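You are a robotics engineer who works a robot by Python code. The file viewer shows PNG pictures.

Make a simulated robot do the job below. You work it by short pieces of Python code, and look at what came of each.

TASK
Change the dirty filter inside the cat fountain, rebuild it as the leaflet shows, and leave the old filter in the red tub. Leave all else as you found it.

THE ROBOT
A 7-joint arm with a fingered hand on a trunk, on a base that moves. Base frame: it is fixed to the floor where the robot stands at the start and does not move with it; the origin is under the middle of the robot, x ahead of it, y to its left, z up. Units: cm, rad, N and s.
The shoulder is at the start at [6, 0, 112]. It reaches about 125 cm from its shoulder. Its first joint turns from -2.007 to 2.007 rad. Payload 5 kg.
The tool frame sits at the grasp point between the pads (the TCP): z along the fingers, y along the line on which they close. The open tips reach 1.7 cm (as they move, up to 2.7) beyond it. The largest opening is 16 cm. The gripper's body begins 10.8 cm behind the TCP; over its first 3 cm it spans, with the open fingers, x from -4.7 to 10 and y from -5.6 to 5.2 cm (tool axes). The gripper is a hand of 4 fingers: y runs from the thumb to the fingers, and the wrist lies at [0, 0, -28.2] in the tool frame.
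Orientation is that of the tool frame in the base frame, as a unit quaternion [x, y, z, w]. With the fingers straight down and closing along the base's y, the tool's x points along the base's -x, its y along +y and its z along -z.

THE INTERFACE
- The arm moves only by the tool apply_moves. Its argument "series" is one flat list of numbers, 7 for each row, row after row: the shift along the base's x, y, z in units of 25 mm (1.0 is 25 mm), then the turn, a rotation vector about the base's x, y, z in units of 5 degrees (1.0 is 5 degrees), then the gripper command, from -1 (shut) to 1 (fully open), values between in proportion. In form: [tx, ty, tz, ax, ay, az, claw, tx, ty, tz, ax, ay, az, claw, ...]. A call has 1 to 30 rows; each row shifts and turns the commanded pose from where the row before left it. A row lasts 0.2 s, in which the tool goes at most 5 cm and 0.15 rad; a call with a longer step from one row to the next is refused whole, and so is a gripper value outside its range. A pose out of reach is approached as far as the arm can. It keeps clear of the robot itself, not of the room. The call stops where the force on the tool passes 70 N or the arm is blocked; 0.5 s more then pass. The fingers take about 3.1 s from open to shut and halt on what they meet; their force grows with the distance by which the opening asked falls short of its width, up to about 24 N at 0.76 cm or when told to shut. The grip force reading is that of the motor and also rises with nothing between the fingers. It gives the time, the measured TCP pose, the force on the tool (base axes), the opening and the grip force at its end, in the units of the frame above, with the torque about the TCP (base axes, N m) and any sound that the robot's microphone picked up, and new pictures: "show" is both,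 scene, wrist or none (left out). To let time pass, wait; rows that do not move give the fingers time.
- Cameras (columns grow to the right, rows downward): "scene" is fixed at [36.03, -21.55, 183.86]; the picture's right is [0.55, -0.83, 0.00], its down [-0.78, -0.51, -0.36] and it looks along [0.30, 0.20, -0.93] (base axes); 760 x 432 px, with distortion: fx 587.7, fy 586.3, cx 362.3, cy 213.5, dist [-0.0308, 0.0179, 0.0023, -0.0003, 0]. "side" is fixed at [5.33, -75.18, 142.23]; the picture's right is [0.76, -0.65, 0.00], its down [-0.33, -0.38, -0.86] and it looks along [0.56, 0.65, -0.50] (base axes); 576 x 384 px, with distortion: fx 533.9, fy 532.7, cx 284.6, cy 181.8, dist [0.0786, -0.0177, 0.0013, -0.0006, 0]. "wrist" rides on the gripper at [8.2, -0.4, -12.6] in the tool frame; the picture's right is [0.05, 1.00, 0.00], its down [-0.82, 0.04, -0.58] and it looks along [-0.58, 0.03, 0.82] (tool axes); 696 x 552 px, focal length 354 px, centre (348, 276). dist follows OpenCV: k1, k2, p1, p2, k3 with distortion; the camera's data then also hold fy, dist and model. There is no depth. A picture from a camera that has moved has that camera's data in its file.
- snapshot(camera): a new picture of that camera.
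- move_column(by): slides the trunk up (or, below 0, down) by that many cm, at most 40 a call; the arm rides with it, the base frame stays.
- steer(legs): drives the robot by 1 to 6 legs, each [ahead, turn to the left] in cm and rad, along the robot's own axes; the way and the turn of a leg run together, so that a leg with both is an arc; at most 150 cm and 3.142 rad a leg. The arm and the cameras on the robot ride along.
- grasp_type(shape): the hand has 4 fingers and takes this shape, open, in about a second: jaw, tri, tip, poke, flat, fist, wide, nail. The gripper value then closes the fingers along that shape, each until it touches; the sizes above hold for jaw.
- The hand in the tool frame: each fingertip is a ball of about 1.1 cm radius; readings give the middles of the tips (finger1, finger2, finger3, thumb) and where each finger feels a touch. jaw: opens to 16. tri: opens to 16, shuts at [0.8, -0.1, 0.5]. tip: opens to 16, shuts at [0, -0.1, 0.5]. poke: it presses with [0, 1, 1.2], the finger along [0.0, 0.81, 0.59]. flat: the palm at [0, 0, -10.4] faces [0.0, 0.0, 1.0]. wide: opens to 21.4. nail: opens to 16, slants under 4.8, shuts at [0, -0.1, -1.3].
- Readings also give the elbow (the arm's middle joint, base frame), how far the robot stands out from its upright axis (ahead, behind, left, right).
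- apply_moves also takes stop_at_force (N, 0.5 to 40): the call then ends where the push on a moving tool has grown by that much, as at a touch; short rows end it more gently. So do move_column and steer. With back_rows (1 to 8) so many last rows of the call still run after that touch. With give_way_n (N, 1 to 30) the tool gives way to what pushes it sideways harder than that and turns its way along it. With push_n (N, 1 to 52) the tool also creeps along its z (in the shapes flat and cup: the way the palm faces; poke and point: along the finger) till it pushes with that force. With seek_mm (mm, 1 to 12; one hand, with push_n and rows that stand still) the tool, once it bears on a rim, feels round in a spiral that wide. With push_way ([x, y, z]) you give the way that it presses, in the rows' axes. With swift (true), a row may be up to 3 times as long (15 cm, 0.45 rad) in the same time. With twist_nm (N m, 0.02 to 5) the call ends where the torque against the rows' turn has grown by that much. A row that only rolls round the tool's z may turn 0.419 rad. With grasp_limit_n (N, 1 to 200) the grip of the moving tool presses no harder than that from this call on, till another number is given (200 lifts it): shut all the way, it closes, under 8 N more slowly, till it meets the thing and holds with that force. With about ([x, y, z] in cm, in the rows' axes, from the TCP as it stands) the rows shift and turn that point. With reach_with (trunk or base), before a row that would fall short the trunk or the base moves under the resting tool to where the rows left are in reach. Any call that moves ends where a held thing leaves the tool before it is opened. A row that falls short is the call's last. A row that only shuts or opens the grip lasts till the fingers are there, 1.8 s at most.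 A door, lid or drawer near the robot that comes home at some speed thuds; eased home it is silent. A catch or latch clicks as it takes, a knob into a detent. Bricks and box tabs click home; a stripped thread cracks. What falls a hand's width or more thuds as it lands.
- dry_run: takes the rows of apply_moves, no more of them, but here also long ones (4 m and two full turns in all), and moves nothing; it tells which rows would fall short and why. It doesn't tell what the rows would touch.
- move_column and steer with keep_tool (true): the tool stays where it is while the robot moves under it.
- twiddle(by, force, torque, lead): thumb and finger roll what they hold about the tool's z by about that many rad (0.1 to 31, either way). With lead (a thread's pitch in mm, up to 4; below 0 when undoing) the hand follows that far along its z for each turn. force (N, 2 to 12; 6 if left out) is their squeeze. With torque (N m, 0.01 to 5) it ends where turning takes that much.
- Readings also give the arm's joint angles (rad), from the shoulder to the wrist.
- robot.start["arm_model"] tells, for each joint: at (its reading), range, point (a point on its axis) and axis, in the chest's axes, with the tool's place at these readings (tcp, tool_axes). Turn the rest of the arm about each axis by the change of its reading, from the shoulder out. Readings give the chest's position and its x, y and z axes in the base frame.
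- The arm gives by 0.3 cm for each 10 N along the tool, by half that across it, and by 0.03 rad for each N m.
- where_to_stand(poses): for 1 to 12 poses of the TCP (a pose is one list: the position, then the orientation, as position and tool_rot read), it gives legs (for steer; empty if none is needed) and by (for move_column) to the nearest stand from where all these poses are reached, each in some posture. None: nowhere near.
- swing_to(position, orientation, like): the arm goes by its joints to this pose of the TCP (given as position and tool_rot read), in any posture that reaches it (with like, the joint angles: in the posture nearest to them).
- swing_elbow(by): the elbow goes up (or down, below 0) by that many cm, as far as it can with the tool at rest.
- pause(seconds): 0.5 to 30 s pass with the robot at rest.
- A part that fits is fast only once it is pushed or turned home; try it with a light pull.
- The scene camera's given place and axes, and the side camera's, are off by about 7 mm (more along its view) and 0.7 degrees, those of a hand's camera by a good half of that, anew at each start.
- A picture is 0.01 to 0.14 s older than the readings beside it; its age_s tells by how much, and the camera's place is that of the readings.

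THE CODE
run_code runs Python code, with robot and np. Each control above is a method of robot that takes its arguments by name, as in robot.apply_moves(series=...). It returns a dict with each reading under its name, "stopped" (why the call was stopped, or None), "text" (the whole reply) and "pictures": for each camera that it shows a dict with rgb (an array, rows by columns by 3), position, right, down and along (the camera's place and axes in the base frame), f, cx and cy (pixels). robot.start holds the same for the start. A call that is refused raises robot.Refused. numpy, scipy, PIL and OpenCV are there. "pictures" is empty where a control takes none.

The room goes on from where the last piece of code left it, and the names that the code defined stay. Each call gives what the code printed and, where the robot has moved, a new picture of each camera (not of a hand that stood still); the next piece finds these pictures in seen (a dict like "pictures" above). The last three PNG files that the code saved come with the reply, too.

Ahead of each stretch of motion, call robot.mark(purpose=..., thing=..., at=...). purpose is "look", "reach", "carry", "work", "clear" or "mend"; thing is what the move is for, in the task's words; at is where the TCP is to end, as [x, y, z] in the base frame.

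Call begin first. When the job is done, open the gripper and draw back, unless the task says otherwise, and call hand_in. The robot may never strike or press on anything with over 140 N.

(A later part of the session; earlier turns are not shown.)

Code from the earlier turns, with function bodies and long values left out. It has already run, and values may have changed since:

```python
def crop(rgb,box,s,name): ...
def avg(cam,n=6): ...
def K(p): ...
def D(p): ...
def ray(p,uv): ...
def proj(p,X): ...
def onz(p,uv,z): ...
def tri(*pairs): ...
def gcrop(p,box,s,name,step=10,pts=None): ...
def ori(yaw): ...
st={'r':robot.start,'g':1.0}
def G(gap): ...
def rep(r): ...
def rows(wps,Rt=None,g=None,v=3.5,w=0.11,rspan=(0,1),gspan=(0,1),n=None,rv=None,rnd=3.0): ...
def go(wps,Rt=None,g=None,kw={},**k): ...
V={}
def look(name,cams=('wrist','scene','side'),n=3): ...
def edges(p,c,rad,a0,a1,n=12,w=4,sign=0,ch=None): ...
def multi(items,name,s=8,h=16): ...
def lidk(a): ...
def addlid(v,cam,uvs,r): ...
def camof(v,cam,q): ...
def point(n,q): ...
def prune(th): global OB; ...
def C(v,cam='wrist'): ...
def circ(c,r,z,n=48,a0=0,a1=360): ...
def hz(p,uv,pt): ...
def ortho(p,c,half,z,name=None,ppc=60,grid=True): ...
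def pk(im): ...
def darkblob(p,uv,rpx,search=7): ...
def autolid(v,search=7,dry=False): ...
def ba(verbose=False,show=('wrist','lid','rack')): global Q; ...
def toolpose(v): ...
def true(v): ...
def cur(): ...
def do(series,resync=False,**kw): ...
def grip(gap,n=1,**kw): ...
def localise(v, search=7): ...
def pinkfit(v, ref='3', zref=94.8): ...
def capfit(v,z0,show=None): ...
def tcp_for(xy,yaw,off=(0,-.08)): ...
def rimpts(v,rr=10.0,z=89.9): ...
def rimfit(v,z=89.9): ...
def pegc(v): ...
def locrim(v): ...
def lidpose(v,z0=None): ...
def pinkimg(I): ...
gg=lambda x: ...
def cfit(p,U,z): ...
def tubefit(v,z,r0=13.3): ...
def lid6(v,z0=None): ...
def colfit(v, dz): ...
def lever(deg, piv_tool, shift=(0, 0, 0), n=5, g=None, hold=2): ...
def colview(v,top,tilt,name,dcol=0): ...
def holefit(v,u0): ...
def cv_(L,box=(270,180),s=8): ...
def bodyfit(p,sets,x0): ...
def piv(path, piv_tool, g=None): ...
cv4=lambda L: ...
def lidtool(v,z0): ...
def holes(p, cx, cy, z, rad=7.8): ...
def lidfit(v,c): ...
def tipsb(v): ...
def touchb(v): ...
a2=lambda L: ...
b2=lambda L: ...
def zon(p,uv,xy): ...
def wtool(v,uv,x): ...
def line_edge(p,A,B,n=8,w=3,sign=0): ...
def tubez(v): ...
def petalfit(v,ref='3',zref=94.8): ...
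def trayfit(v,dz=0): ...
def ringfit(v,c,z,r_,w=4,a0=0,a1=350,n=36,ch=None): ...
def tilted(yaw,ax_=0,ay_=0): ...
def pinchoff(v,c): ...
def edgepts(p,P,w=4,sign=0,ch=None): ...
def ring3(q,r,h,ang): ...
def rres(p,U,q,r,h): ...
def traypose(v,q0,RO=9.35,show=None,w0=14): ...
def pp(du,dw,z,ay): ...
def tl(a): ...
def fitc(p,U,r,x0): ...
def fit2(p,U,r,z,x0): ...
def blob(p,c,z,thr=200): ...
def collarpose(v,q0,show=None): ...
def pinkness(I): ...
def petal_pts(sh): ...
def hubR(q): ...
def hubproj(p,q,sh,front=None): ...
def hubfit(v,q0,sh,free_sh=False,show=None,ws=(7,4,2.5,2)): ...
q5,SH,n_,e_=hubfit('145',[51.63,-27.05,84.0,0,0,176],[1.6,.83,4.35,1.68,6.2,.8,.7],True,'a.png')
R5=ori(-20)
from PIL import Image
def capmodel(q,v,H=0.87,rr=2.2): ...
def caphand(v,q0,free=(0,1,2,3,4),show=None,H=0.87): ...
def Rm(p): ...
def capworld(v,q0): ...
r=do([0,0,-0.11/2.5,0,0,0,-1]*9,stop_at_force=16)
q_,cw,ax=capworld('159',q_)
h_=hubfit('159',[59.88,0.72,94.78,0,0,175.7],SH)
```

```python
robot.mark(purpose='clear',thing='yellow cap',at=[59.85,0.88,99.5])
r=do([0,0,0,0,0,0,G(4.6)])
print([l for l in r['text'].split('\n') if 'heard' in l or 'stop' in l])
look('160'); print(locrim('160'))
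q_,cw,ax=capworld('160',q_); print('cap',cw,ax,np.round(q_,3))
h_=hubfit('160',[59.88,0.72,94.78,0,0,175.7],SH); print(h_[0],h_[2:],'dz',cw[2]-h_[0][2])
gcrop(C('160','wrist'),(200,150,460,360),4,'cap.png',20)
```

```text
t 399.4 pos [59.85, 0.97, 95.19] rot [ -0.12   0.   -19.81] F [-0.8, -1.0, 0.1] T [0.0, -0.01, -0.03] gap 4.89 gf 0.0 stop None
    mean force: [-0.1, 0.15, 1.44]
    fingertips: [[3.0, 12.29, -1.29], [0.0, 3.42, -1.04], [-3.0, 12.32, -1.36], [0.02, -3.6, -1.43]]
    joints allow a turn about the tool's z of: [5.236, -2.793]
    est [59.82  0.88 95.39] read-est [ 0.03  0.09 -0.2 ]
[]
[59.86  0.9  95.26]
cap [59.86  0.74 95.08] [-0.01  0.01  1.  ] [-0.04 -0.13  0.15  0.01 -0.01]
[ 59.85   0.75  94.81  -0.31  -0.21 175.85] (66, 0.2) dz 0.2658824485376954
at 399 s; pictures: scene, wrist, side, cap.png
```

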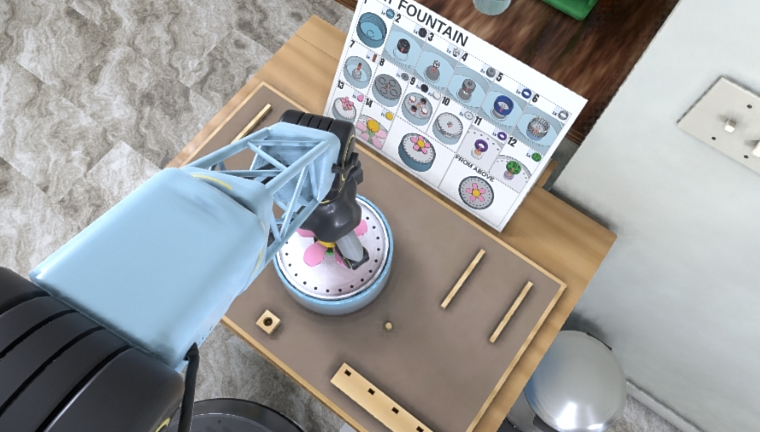

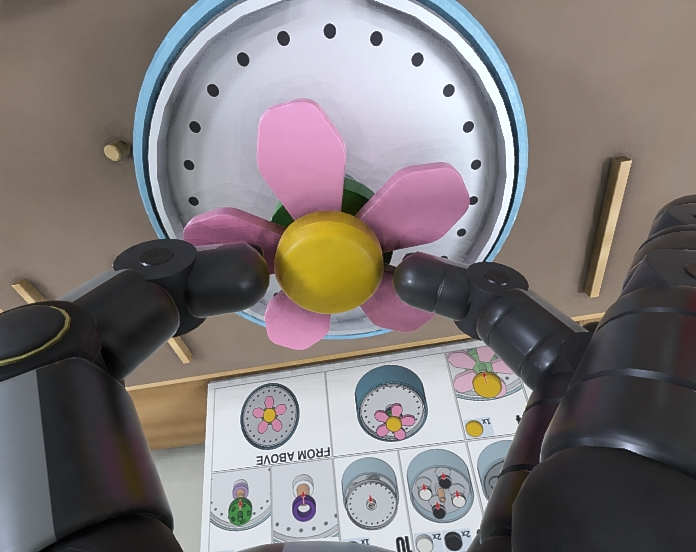

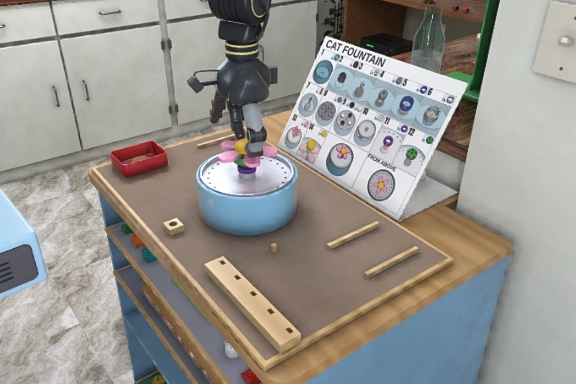

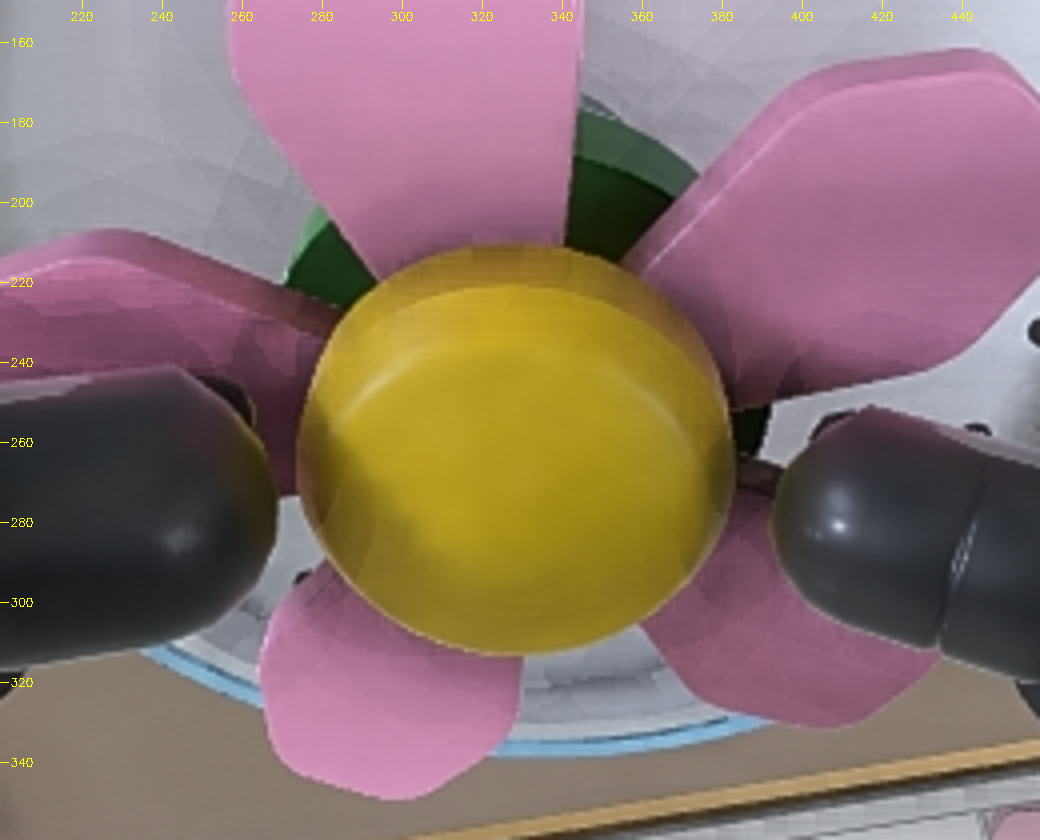

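```python
st['p']=np.array(true('160'))
end=[48.0,-26.0,108.0]
robot.mark(purpose='clear',thing='cat fountain',at=end)
ser=rows([[59.86,0.9,103.5],[56.0,-8.0,107.5],end],R5,G(4.6),v=2.8,rnd=3.0)
a_=np.array(ser).reshape(-1,7); P_=st['p']+np.cumsum(a_[:,:3]*2.5,0)
i0=int(np.argmax(P_[:,2]>100.5))+1
a_[i0:,6]=np.linspace(G(4.6),1,len(a_)-i0+1)[1:]
print(np.round(np.c_[P_,a_[:,6]],2))
r=do(a_.ravel().tolist()+[0,0,0,0,0,0,1])
print([l for l in r['text'].split('\n') if 'heard' in l or 'stop' in l])
look('161')
def pair(cam,box,s,name):
    ims=[Image.fromarray(np.clip(V[v][cam]['rgb'],0,255).astype(np.uint8)).crop(box).resize(((box[2]-box[0])*s,(box[3]-box[1])*s),Image.LANCZOS) for v in ('0','161')]
    o=Image.new('RGB',(ims[0].width*2,ims[0].height)); o.paste(ims[0],(0,0)); o.paste(ims[1],(ims[0].width,0)); o.save(name)
pair('scene',(260,175,410,325),5,'cmp_scene.png'); pair('side',(185,120,310,245),6,'cmp_side.png')
```

```text
[[ 59.86   0.9   95.54  -0.43]
 [ 59.86   0.9   96.38  -0.43]
 [ 59.86   0.9   97.77  -0.43]
 [ 59.86   0.9   99.72  -0.43]
 [ 59.75   0.64 102.18  -0.43]
 [ 59.1   -0.85 104.19  -0.32]
 [ 58.14  -3.06 105.28  -0.22]
 [ 57.17  -5.3  106.29  -0.12]
 [ 56.17  -7.6  107.12  -0.02]
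 [ 55.12  -9.99 107.53   0.08]
 [ 54.04 -12.41 107.62   0.19]
 [ 52.97 -14.82 107.69   0.29]
 [ 51.89 -17.24 107.76   0.39]
 [ 50.82 -19.66 107.82   0.49]
 [ 49.81 -21.93 107.89   0.59]
 [ 49.02 -23.71 107.94   0.69]
 [ 48.45 -24.98 107.97   0.8 ]
 [ 48.11 -25.75 107.99   0.9 ]
 [ 48.   -26.   108.     1.  ]]
t 403.9 pos [47.83, -26.03, 108.14] rot [ -0.12   0.   -19.81] F [-0.1, -0.3, 0.5] T [0.0, 0.02, 0.01] gap 11.73 gf 0.1 stop None
    fingertips: [[3.01, 12.32, -1.27], [-0.08, 7.2, 0.69], [-3.0, 12.44, -1.52], [0.02, -7.42, 0.4]]
    joints allow a turn about the tool's z of: [4.712, -1.396]
    est [ 48. -26. 108.] read-est [-0.17 -0.03  0.14]
[]
at 404 s; pictures: scene, wrist, side, cmp_scene.png, cmp_side.png
```

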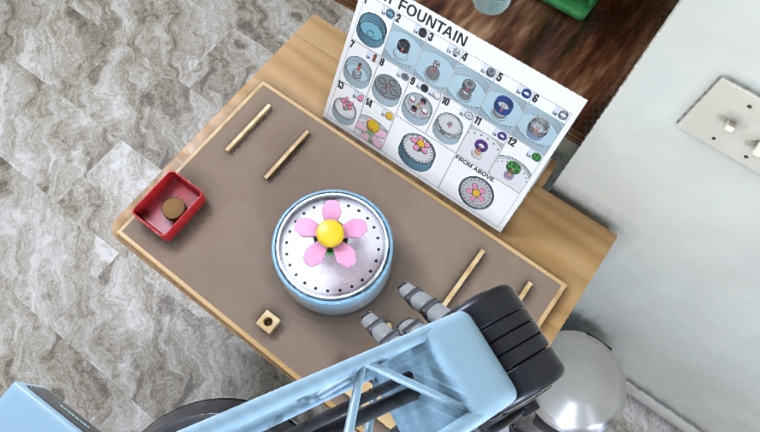

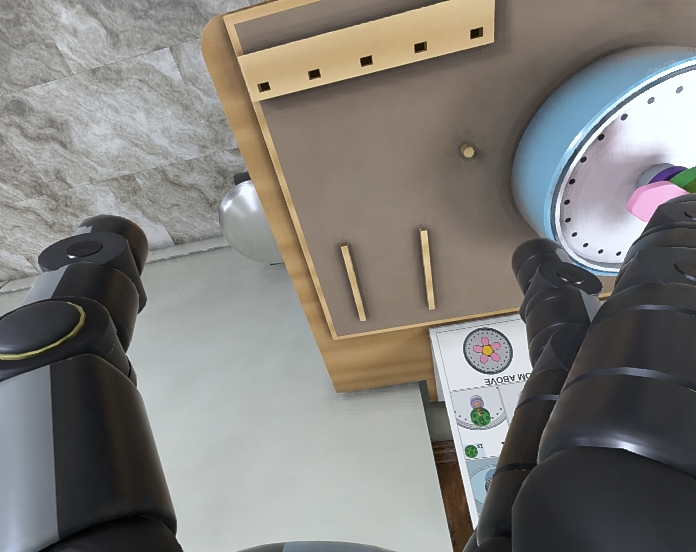

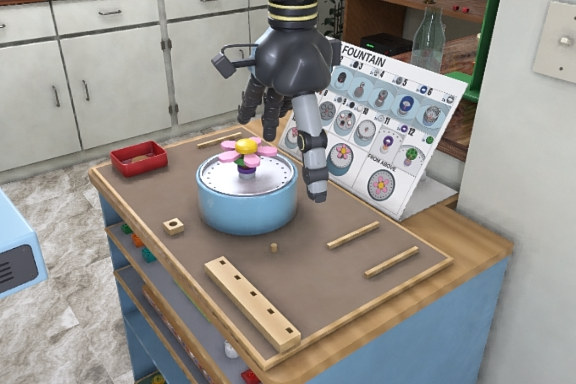

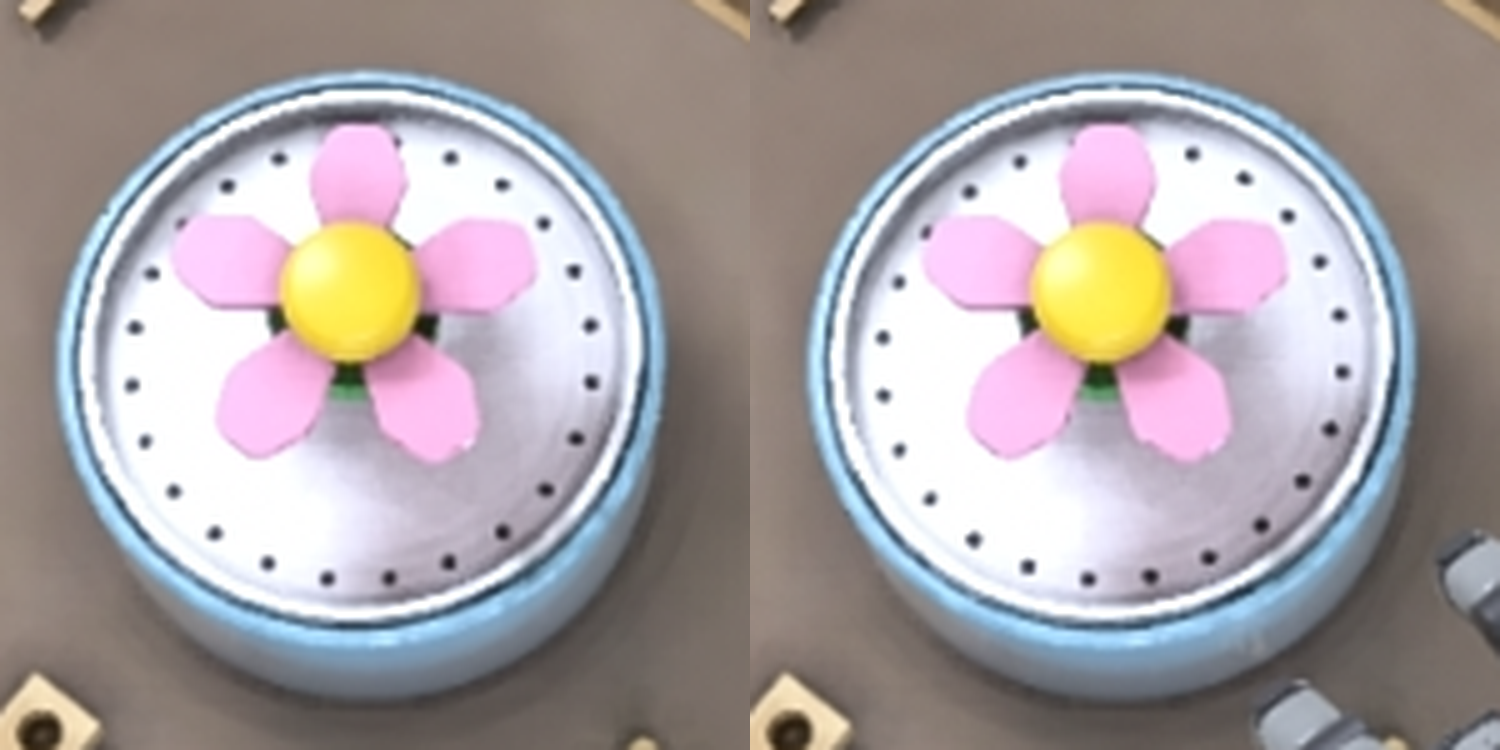

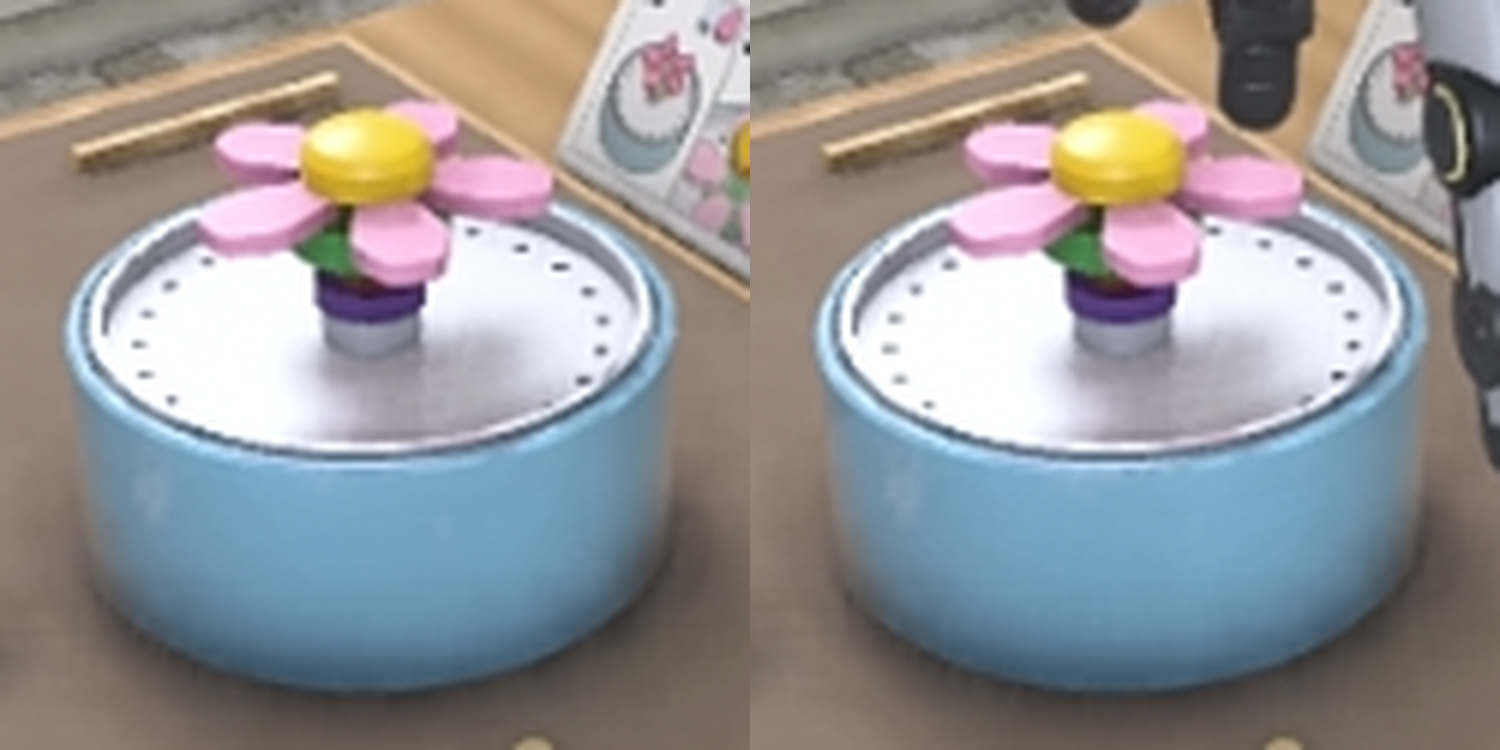

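```python
r=robot.pause(seconds=1.0); print(r['finger_gap'], r['position'], [l for l in r['text'].split('\n') if 'heard' in l])
look('162')
for cam in ('scene','side'):
    A=np.clip(V['0'][cam]['rgb'],0,255).astype(np.uint8); B=np.clip(V['162'][cam]['rgb'],0,255).astype(np.uint8)
    D=np.clip(np.abs(A.astype(float)-B).max(2)*3,0,255).astype(np.uint8)
    top=np.concatenate([A,B],1); bot=np.concatenate([np.stack([D]*3,2),np.zeros_like(A)],1)
    Image.fromarray(np.concatenate([top,bot],0)).save(f'diff_{cam}.png')
ims=[Image.fromarray(np.clip(V[v]['scene']['rgb'],0,255).astype(np.uint8)).crop((115,155,225,255)).resize((660,600),Image.LANCZOS) for v in ('0','162')]
o=Image.new('RGB',(1320,600)); o.paste(ims[0],(0,0)); o.paste(ims[1],(660,0)); o.save('tub.png')
```

```text
16.01 [47.83, -26.01, 108.14] []
at 405 s; pictures: scene, wrist, side, diff_scene.png, diff_side.png, tub.png
```

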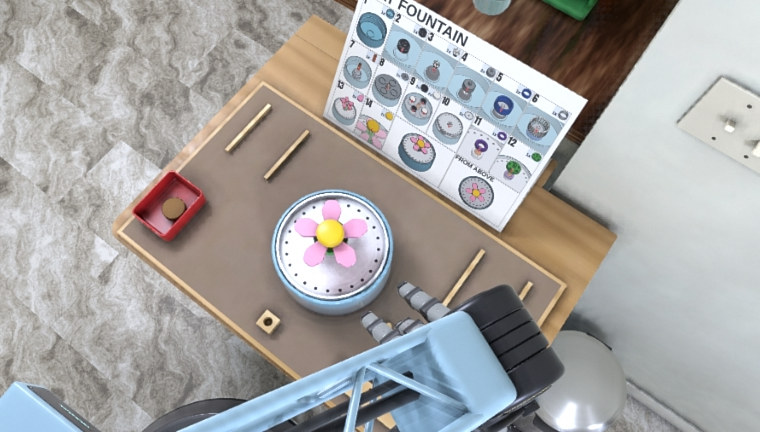

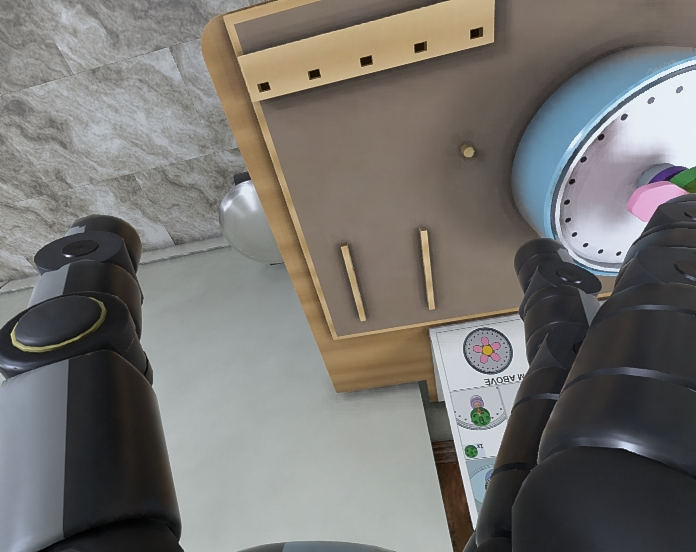

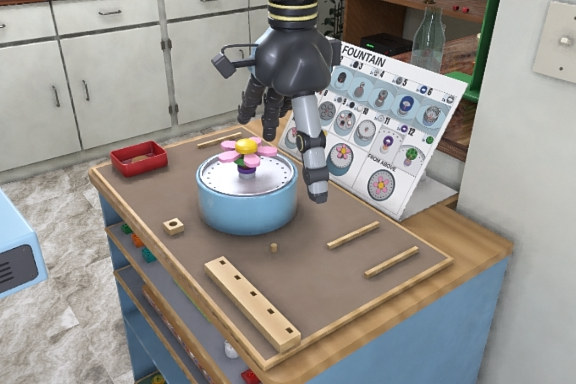

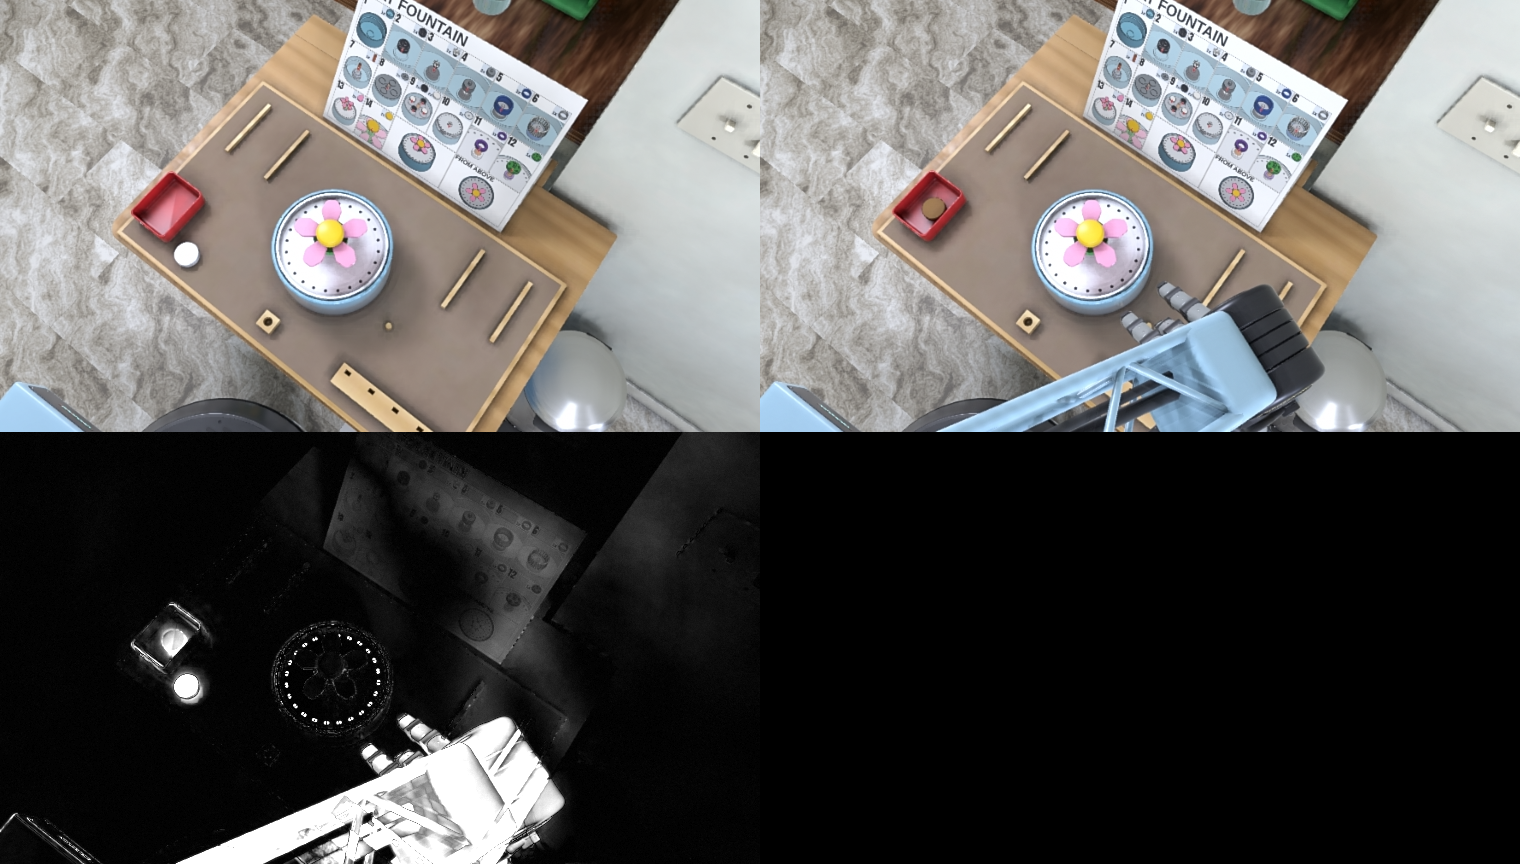

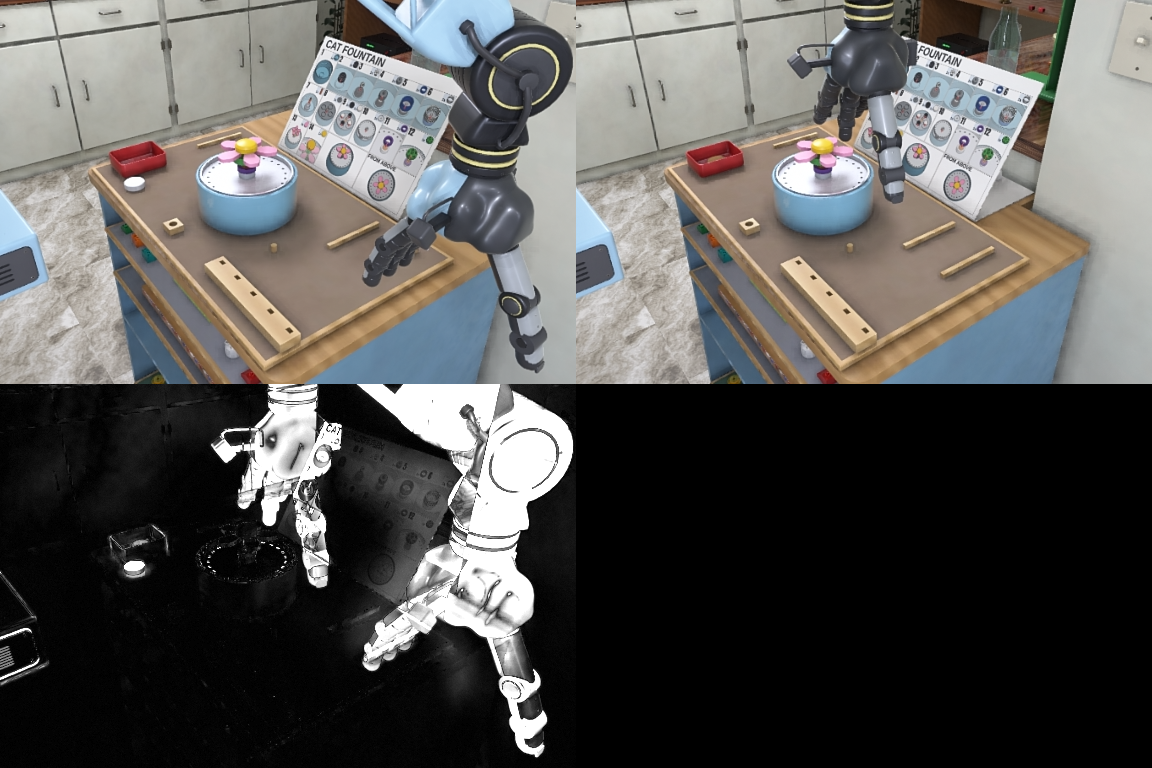

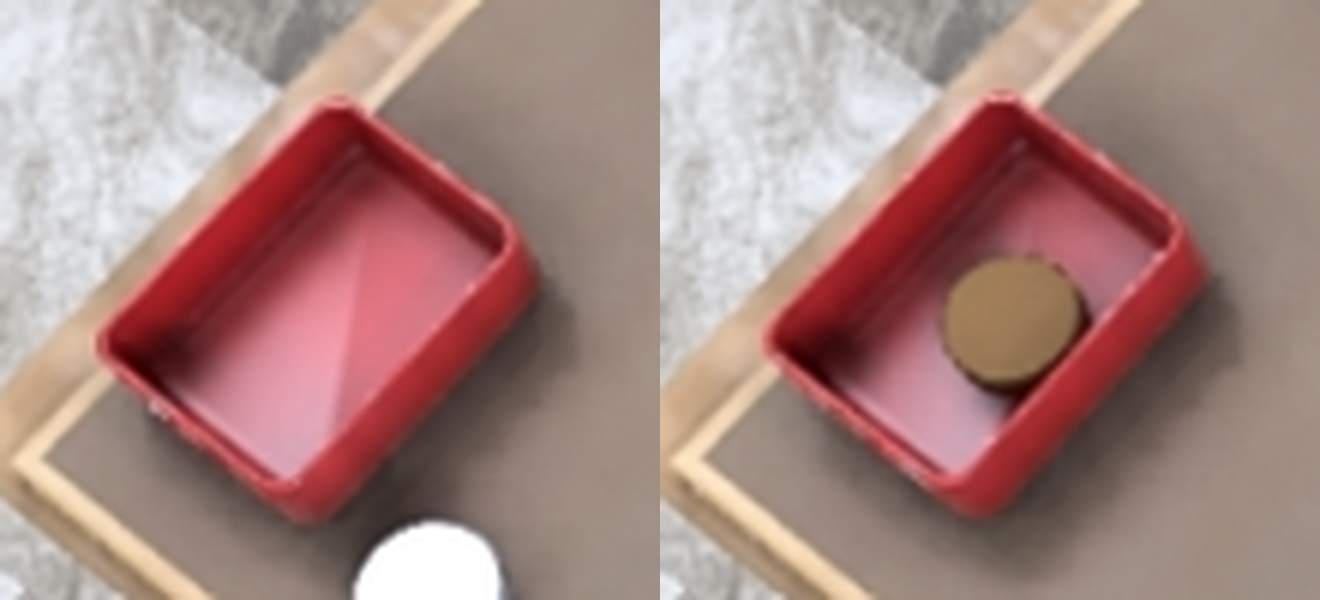

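Request:
hand_in()

```text
Handed in.
```

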